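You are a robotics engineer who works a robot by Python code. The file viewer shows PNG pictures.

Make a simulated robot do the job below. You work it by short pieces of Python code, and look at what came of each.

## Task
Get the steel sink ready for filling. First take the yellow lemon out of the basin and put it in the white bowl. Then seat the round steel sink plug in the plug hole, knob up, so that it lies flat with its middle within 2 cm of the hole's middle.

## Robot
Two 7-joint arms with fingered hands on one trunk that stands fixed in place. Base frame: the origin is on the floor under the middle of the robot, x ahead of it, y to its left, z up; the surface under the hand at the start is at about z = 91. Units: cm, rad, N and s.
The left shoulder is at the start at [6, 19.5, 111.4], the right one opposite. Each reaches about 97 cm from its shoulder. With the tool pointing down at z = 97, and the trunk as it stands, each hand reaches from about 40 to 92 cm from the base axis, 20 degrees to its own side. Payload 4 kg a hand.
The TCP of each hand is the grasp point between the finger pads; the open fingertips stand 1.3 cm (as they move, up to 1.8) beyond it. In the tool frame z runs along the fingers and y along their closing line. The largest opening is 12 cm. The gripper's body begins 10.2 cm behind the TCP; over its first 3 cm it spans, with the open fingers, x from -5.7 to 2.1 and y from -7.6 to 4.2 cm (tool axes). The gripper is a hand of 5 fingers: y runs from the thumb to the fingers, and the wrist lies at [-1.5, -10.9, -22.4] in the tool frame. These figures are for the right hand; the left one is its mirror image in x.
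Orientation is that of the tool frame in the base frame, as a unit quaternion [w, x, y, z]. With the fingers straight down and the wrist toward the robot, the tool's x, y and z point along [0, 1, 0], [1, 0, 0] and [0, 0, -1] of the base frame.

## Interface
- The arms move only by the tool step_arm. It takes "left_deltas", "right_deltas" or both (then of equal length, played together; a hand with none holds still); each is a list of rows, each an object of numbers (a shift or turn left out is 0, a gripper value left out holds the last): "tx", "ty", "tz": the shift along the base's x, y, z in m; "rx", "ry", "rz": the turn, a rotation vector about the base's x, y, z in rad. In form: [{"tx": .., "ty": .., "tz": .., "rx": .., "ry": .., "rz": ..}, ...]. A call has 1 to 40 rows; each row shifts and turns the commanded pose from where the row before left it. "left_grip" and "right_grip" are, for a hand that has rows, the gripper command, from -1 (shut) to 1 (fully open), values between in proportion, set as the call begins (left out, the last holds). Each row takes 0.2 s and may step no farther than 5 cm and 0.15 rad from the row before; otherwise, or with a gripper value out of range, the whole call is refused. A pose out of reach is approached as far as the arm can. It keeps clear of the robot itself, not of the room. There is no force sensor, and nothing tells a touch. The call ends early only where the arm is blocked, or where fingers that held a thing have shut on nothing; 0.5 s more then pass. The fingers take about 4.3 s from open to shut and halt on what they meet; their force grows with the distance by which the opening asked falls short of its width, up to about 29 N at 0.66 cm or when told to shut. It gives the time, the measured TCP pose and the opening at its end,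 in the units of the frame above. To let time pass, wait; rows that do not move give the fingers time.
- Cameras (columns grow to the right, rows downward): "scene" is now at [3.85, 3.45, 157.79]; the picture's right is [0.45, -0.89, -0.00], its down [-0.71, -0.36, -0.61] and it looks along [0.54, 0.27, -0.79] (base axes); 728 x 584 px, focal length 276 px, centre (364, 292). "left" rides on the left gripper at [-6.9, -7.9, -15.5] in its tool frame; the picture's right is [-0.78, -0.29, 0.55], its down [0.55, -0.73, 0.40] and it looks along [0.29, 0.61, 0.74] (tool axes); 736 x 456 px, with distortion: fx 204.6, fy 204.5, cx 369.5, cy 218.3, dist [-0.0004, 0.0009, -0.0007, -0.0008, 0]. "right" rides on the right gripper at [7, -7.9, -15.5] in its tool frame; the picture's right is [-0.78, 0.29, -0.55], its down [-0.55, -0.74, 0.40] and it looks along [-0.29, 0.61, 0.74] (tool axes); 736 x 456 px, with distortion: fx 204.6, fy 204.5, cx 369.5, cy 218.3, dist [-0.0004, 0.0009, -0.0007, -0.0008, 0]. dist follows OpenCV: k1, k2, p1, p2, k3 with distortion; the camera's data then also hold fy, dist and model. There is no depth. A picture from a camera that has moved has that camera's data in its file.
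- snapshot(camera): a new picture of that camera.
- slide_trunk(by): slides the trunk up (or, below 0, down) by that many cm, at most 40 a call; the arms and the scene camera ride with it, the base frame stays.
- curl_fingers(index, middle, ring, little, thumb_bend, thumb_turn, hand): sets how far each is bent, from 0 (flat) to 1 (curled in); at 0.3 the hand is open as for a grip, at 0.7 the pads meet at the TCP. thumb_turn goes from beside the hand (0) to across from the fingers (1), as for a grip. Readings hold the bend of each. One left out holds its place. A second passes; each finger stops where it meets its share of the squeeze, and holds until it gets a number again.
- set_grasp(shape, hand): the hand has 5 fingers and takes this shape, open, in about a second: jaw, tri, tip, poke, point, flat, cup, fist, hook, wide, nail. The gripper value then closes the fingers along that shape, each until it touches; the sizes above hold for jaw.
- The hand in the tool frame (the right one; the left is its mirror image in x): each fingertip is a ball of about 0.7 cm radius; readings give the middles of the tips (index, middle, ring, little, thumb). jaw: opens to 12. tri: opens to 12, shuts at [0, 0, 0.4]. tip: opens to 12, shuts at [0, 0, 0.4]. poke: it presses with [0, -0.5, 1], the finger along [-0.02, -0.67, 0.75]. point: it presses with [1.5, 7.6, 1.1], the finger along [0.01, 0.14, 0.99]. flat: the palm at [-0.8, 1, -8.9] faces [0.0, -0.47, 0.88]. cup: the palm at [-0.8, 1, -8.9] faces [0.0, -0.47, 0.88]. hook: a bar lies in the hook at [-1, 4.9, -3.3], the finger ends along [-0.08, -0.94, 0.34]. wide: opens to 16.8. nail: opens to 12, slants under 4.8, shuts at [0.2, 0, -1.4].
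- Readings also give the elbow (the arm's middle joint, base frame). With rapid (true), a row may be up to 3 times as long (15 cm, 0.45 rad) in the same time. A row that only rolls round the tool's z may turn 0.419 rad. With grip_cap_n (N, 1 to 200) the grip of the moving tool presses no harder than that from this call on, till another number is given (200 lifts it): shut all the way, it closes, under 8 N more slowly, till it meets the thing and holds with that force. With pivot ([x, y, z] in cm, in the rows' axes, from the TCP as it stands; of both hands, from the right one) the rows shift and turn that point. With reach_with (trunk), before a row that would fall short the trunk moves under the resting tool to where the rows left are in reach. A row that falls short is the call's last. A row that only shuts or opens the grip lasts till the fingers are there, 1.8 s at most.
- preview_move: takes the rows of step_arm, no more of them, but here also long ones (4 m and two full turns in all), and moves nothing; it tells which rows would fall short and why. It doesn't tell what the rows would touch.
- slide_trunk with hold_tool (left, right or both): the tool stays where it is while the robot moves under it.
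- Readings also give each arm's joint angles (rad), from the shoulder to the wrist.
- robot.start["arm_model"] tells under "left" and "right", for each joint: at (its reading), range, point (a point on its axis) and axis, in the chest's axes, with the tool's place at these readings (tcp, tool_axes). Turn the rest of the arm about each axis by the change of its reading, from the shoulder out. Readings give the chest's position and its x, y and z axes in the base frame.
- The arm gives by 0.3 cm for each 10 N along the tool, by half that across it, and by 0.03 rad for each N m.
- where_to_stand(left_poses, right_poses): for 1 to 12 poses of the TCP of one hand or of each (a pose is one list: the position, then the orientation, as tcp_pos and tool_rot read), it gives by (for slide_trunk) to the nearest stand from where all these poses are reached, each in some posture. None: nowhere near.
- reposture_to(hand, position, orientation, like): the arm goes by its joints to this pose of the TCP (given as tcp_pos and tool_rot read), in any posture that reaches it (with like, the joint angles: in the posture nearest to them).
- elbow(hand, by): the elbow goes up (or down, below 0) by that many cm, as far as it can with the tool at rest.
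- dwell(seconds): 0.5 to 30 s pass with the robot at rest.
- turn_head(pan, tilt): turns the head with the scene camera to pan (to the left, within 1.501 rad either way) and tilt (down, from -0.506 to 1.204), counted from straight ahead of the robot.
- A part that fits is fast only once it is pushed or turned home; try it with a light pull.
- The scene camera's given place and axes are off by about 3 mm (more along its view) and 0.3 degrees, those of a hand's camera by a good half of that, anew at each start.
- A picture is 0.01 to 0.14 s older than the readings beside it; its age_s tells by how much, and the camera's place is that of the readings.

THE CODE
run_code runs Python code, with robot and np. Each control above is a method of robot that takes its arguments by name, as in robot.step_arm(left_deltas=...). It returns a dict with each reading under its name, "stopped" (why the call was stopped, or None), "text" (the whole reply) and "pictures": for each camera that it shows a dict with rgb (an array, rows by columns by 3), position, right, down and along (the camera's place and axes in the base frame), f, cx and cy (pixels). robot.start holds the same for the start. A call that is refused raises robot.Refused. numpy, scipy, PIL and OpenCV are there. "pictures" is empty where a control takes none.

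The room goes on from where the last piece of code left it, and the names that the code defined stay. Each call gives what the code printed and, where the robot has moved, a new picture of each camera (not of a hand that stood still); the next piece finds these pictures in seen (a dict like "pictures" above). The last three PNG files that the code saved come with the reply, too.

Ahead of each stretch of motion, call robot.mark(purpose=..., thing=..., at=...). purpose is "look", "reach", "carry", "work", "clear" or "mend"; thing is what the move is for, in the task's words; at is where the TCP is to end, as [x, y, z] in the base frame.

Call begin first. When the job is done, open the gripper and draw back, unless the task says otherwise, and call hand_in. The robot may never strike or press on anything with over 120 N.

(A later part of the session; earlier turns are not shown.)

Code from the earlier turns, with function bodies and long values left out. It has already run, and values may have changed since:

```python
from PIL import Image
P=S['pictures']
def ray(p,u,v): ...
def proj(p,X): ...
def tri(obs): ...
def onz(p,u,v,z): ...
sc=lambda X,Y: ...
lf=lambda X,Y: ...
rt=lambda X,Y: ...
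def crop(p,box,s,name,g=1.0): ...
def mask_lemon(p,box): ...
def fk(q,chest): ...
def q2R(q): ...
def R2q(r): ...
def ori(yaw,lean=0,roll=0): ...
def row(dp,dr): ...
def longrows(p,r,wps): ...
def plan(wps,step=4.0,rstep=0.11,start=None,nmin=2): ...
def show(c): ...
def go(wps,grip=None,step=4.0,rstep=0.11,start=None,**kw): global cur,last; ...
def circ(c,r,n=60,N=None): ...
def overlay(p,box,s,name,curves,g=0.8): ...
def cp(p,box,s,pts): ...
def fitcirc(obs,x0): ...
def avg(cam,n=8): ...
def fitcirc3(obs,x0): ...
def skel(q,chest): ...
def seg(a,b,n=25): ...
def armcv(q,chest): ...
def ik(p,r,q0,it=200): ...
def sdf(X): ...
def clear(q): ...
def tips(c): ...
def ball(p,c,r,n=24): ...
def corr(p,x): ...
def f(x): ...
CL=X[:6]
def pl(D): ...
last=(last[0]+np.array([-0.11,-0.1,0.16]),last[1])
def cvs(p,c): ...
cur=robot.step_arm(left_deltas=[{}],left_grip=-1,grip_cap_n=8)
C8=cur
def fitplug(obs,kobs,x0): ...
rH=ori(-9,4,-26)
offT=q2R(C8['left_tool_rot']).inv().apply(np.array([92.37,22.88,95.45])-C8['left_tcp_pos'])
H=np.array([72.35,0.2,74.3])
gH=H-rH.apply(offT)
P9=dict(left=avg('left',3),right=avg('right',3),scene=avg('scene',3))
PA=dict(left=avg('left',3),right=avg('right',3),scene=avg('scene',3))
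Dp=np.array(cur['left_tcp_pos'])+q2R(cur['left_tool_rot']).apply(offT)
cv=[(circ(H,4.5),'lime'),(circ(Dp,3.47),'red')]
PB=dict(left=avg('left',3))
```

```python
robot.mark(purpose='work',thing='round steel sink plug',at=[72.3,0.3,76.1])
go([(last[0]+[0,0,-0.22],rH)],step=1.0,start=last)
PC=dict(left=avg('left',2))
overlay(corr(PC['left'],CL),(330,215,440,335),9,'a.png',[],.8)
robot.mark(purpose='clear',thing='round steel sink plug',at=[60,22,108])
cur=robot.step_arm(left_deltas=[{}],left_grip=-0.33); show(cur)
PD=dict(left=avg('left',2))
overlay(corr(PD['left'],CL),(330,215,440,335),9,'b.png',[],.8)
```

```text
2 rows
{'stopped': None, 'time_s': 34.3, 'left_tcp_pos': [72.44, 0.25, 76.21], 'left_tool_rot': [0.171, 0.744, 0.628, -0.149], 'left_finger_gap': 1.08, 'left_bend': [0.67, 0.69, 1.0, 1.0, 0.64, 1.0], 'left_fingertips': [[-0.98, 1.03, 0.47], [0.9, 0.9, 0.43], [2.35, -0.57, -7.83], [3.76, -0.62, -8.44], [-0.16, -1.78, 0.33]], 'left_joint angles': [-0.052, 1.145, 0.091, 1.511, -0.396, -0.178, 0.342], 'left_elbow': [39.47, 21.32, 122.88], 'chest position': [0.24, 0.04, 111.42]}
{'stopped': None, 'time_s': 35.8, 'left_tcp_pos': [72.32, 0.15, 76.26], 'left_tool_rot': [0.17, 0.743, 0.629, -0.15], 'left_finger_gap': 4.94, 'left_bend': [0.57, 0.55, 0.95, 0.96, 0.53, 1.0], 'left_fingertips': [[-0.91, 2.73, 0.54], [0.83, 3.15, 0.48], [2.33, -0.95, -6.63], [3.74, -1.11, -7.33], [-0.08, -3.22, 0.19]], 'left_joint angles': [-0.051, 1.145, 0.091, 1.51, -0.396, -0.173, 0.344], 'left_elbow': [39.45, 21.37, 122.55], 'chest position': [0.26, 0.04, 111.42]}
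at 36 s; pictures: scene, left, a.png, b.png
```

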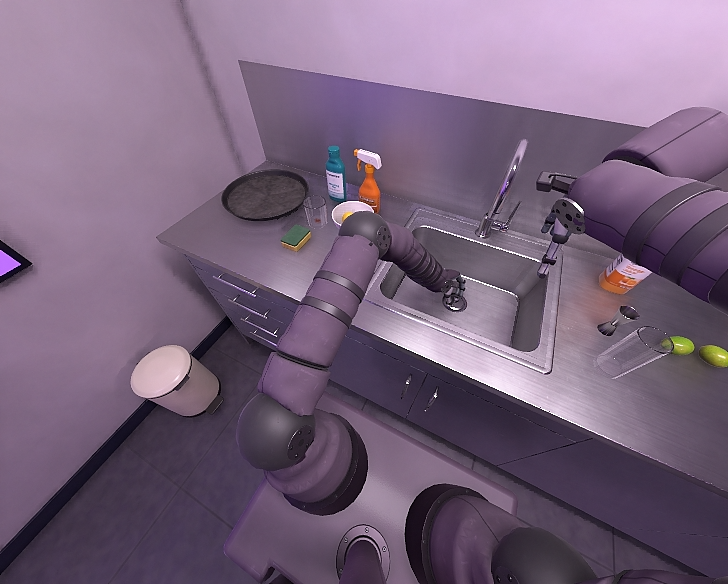

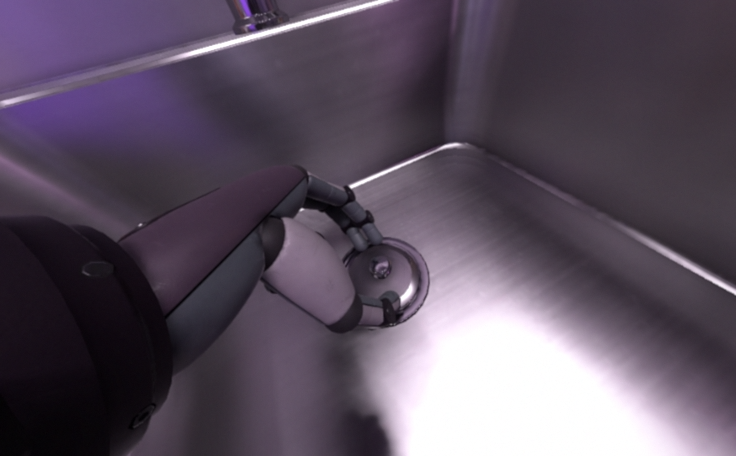

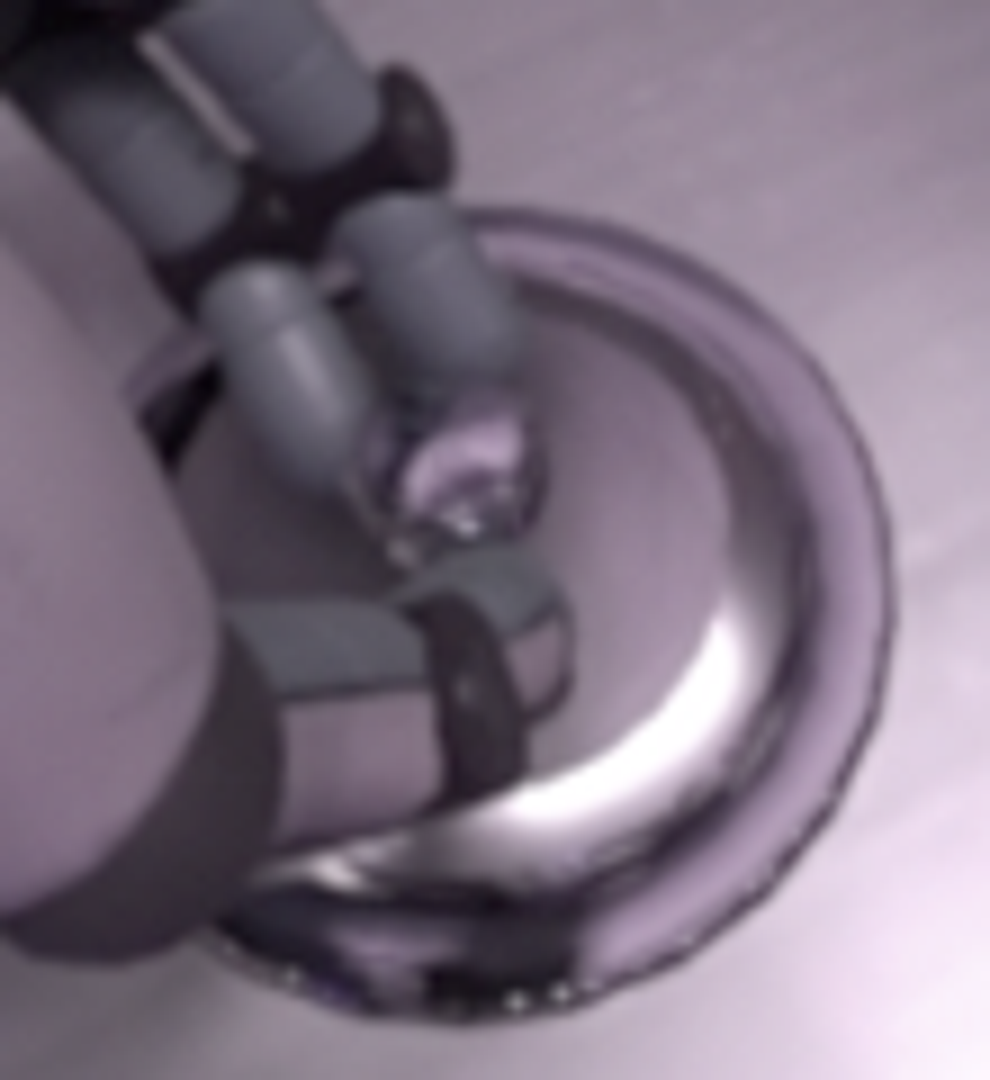

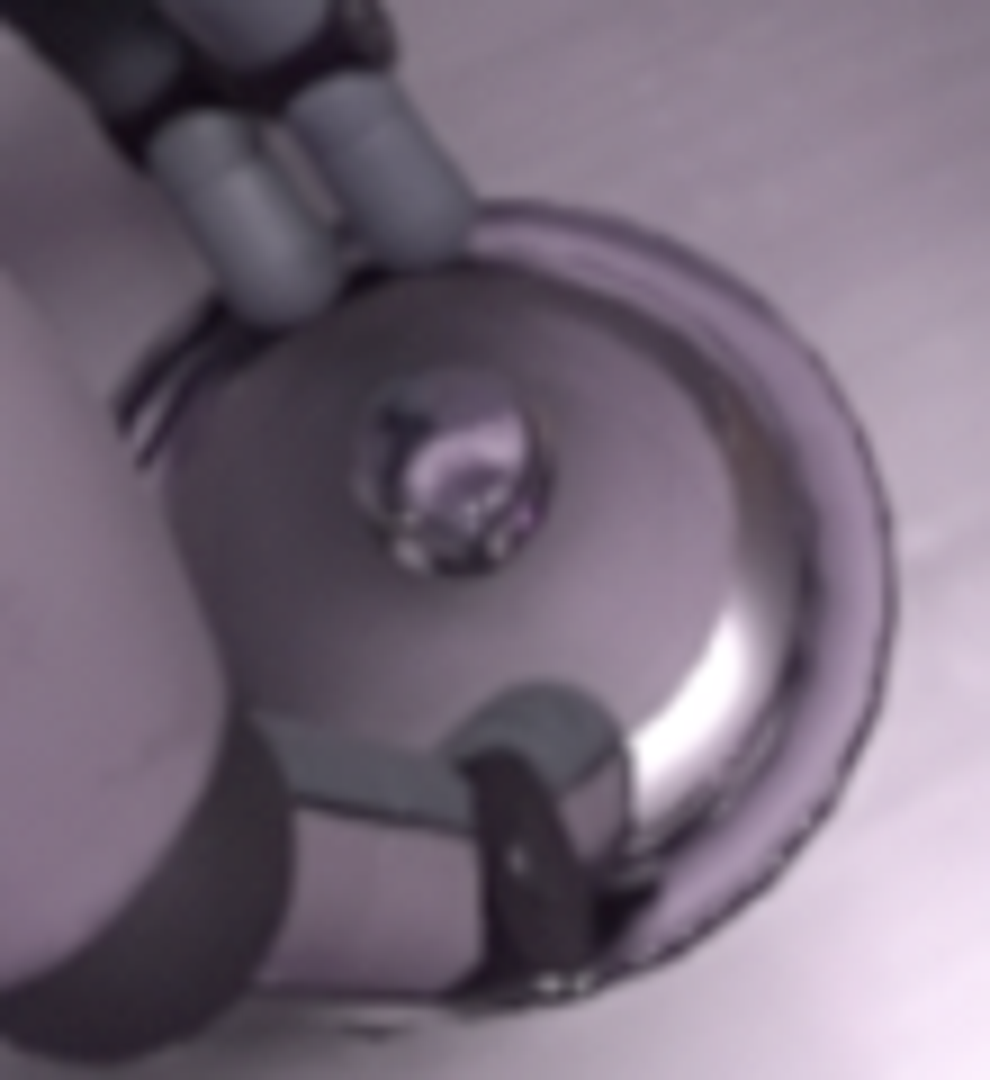

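```python
robot.mark(purpose='clear',thing='round steel sink plug',at=[58,24,110])
go([(last[0]+[-0.1,0.1,4.5],rH),([67,9,95],ori(-9,3,-18)),([58,24,110],ori(-8,0,-5))],grip=1,start=last)
PE=dict(left=avg('left',3),right=avg('right',3),scene=avg('scene',3))
ims=[]
for k in ('left','right','scene'):
    u,v=proj(PE[k],H)[0].astype(int); ims.append(crop(PE[k],(u-32,v-32,u+32,v+32),8,'t.png',.7))
Image.fromarray(np.hstack([np.array(i) for i in ims])).save('a.png')
a=crop(P['scene'],(200,120,728,400),2,'t.png'); b=crop(PE['scene'],(200,120,728,400),2,'t.png')
Image.fromarray(np.vstack([np.array(a),np.array(b)])).save('b.png')
import os; os.remove('t.png')
```

```text
14 rows
{'stopped': None, 'time_s': 39.2, 'left_tcp_pos': [57.93, 24.11, 109.71], 'left_tool_rot': [0.028, 0.755, 0.655, -0.033], 'left_finger_gap': 11.26, 'left_bend': [0.3, 0.3, 0.95, 0.96, 0.34, 1.0], 'left_fingertips': [[-0.94, 6.75, 0.47], [0.95, 6.68, 0.52], [2.33, -0.95, -6.63], [3.74, -1.11, -7.33], [-0.05, -6.76, 0.08]], 'left_joint angles': [-0.073, 0.098, 0.024, 1.995, -0.429, 0.463, 0.197], 'left_elbow': [12.96, 30.89, 144.13], 'chest position': [0.2, 0.09, 111.44]}
at 44 s; pictures: scene, left, a.png, b.png
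```

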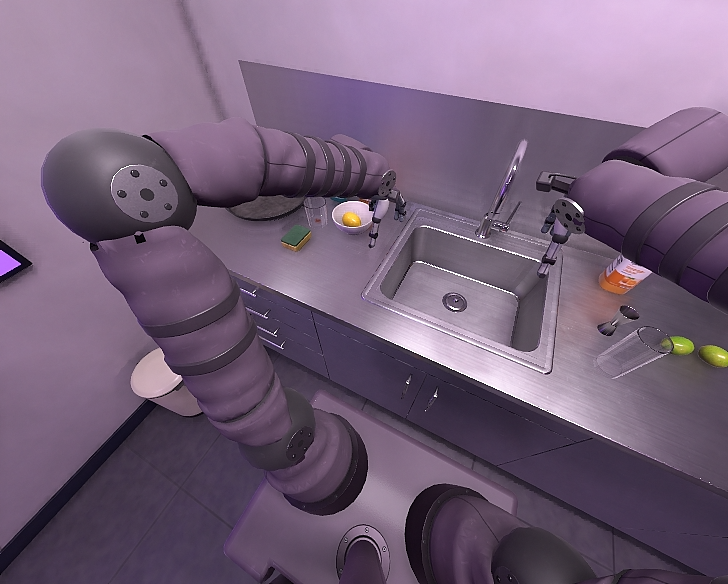

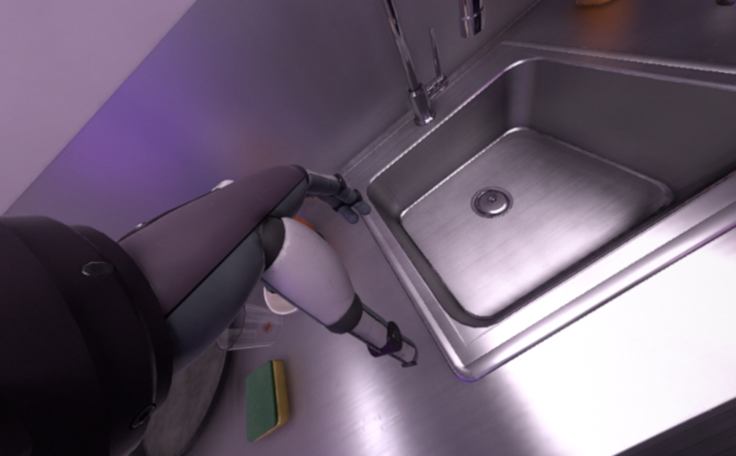

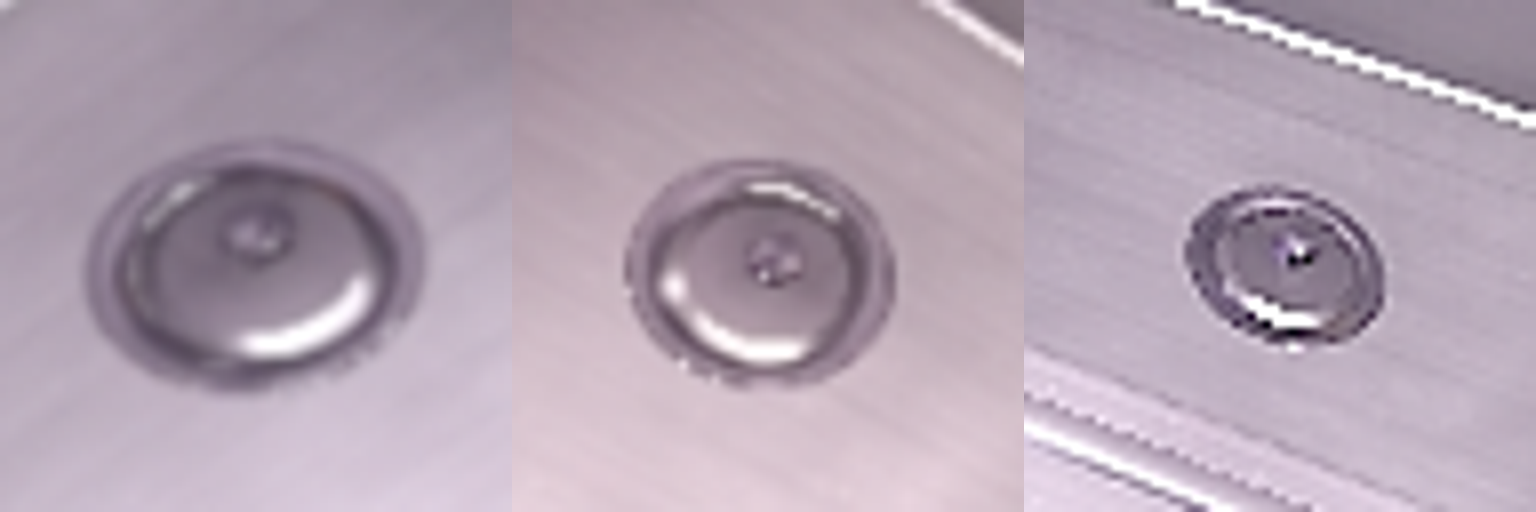

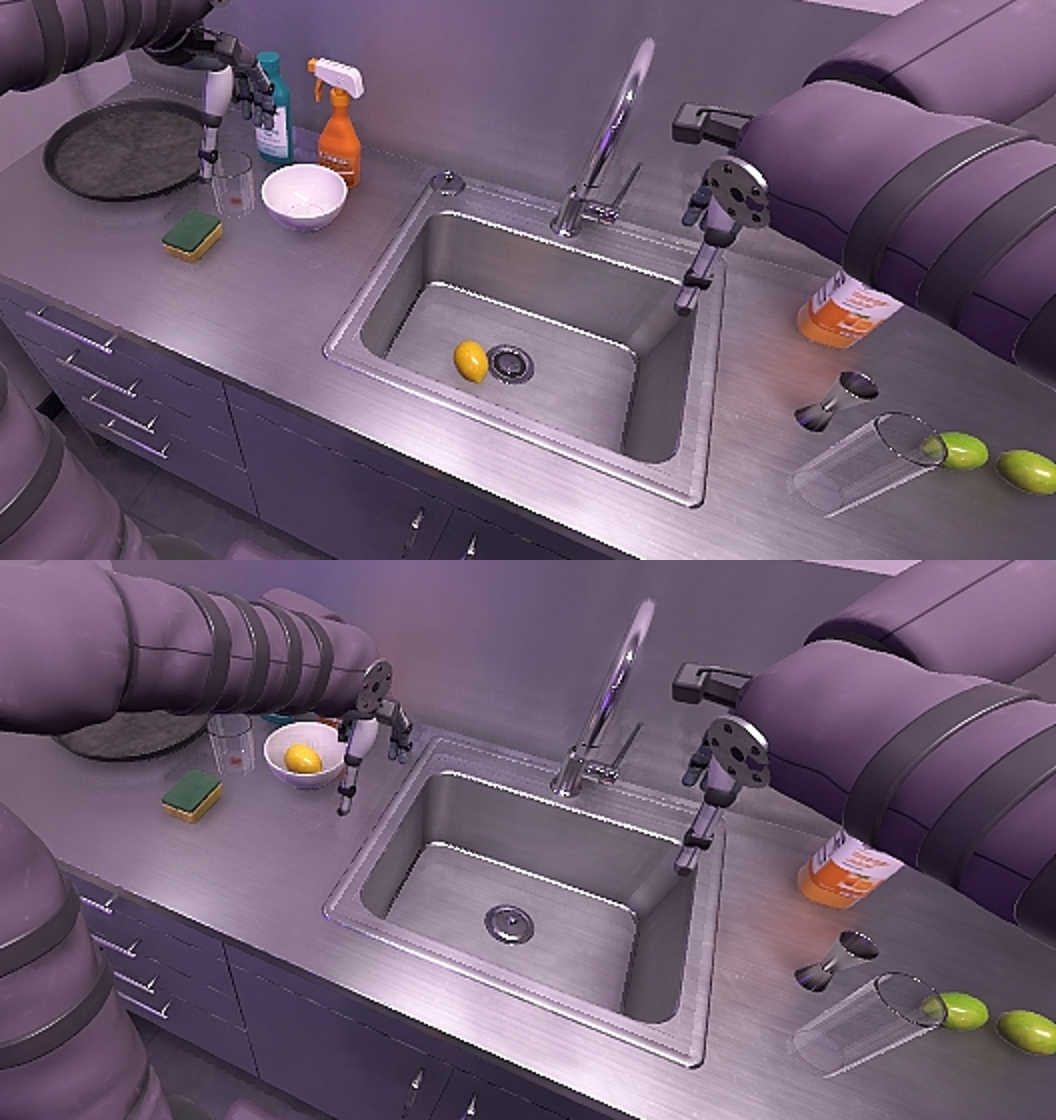

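```python
def o(k,X,Y):
    u,v=proj(PE[k],H)[0].astype(int); return (PE[k],u-32+X/8-.5,v-32+Y/8-.5)
kn=tri([o('left',256,234),o('right',774-512,262),o('scene',1294-1024,247)])[0]
ho=tri([o('left',256,263),o('right',760-512,272),o('scene',1285-1024,264)])[0]
print(kn,ho,kn-ho)
print(onz(P['scene'],352,214.5,97.7)-onz(PE['scene'],353,214,97.7))
```

```text
[72.2   0.27 75.65] [72.08  0.44 74.38] [ 0.12 -0.17  1.27]
[-0.44  0.14  0.  ]
at 44 s; pictures: none, as the robot has not moved
```

Request:
hand_in()

```text
Handed in.
```

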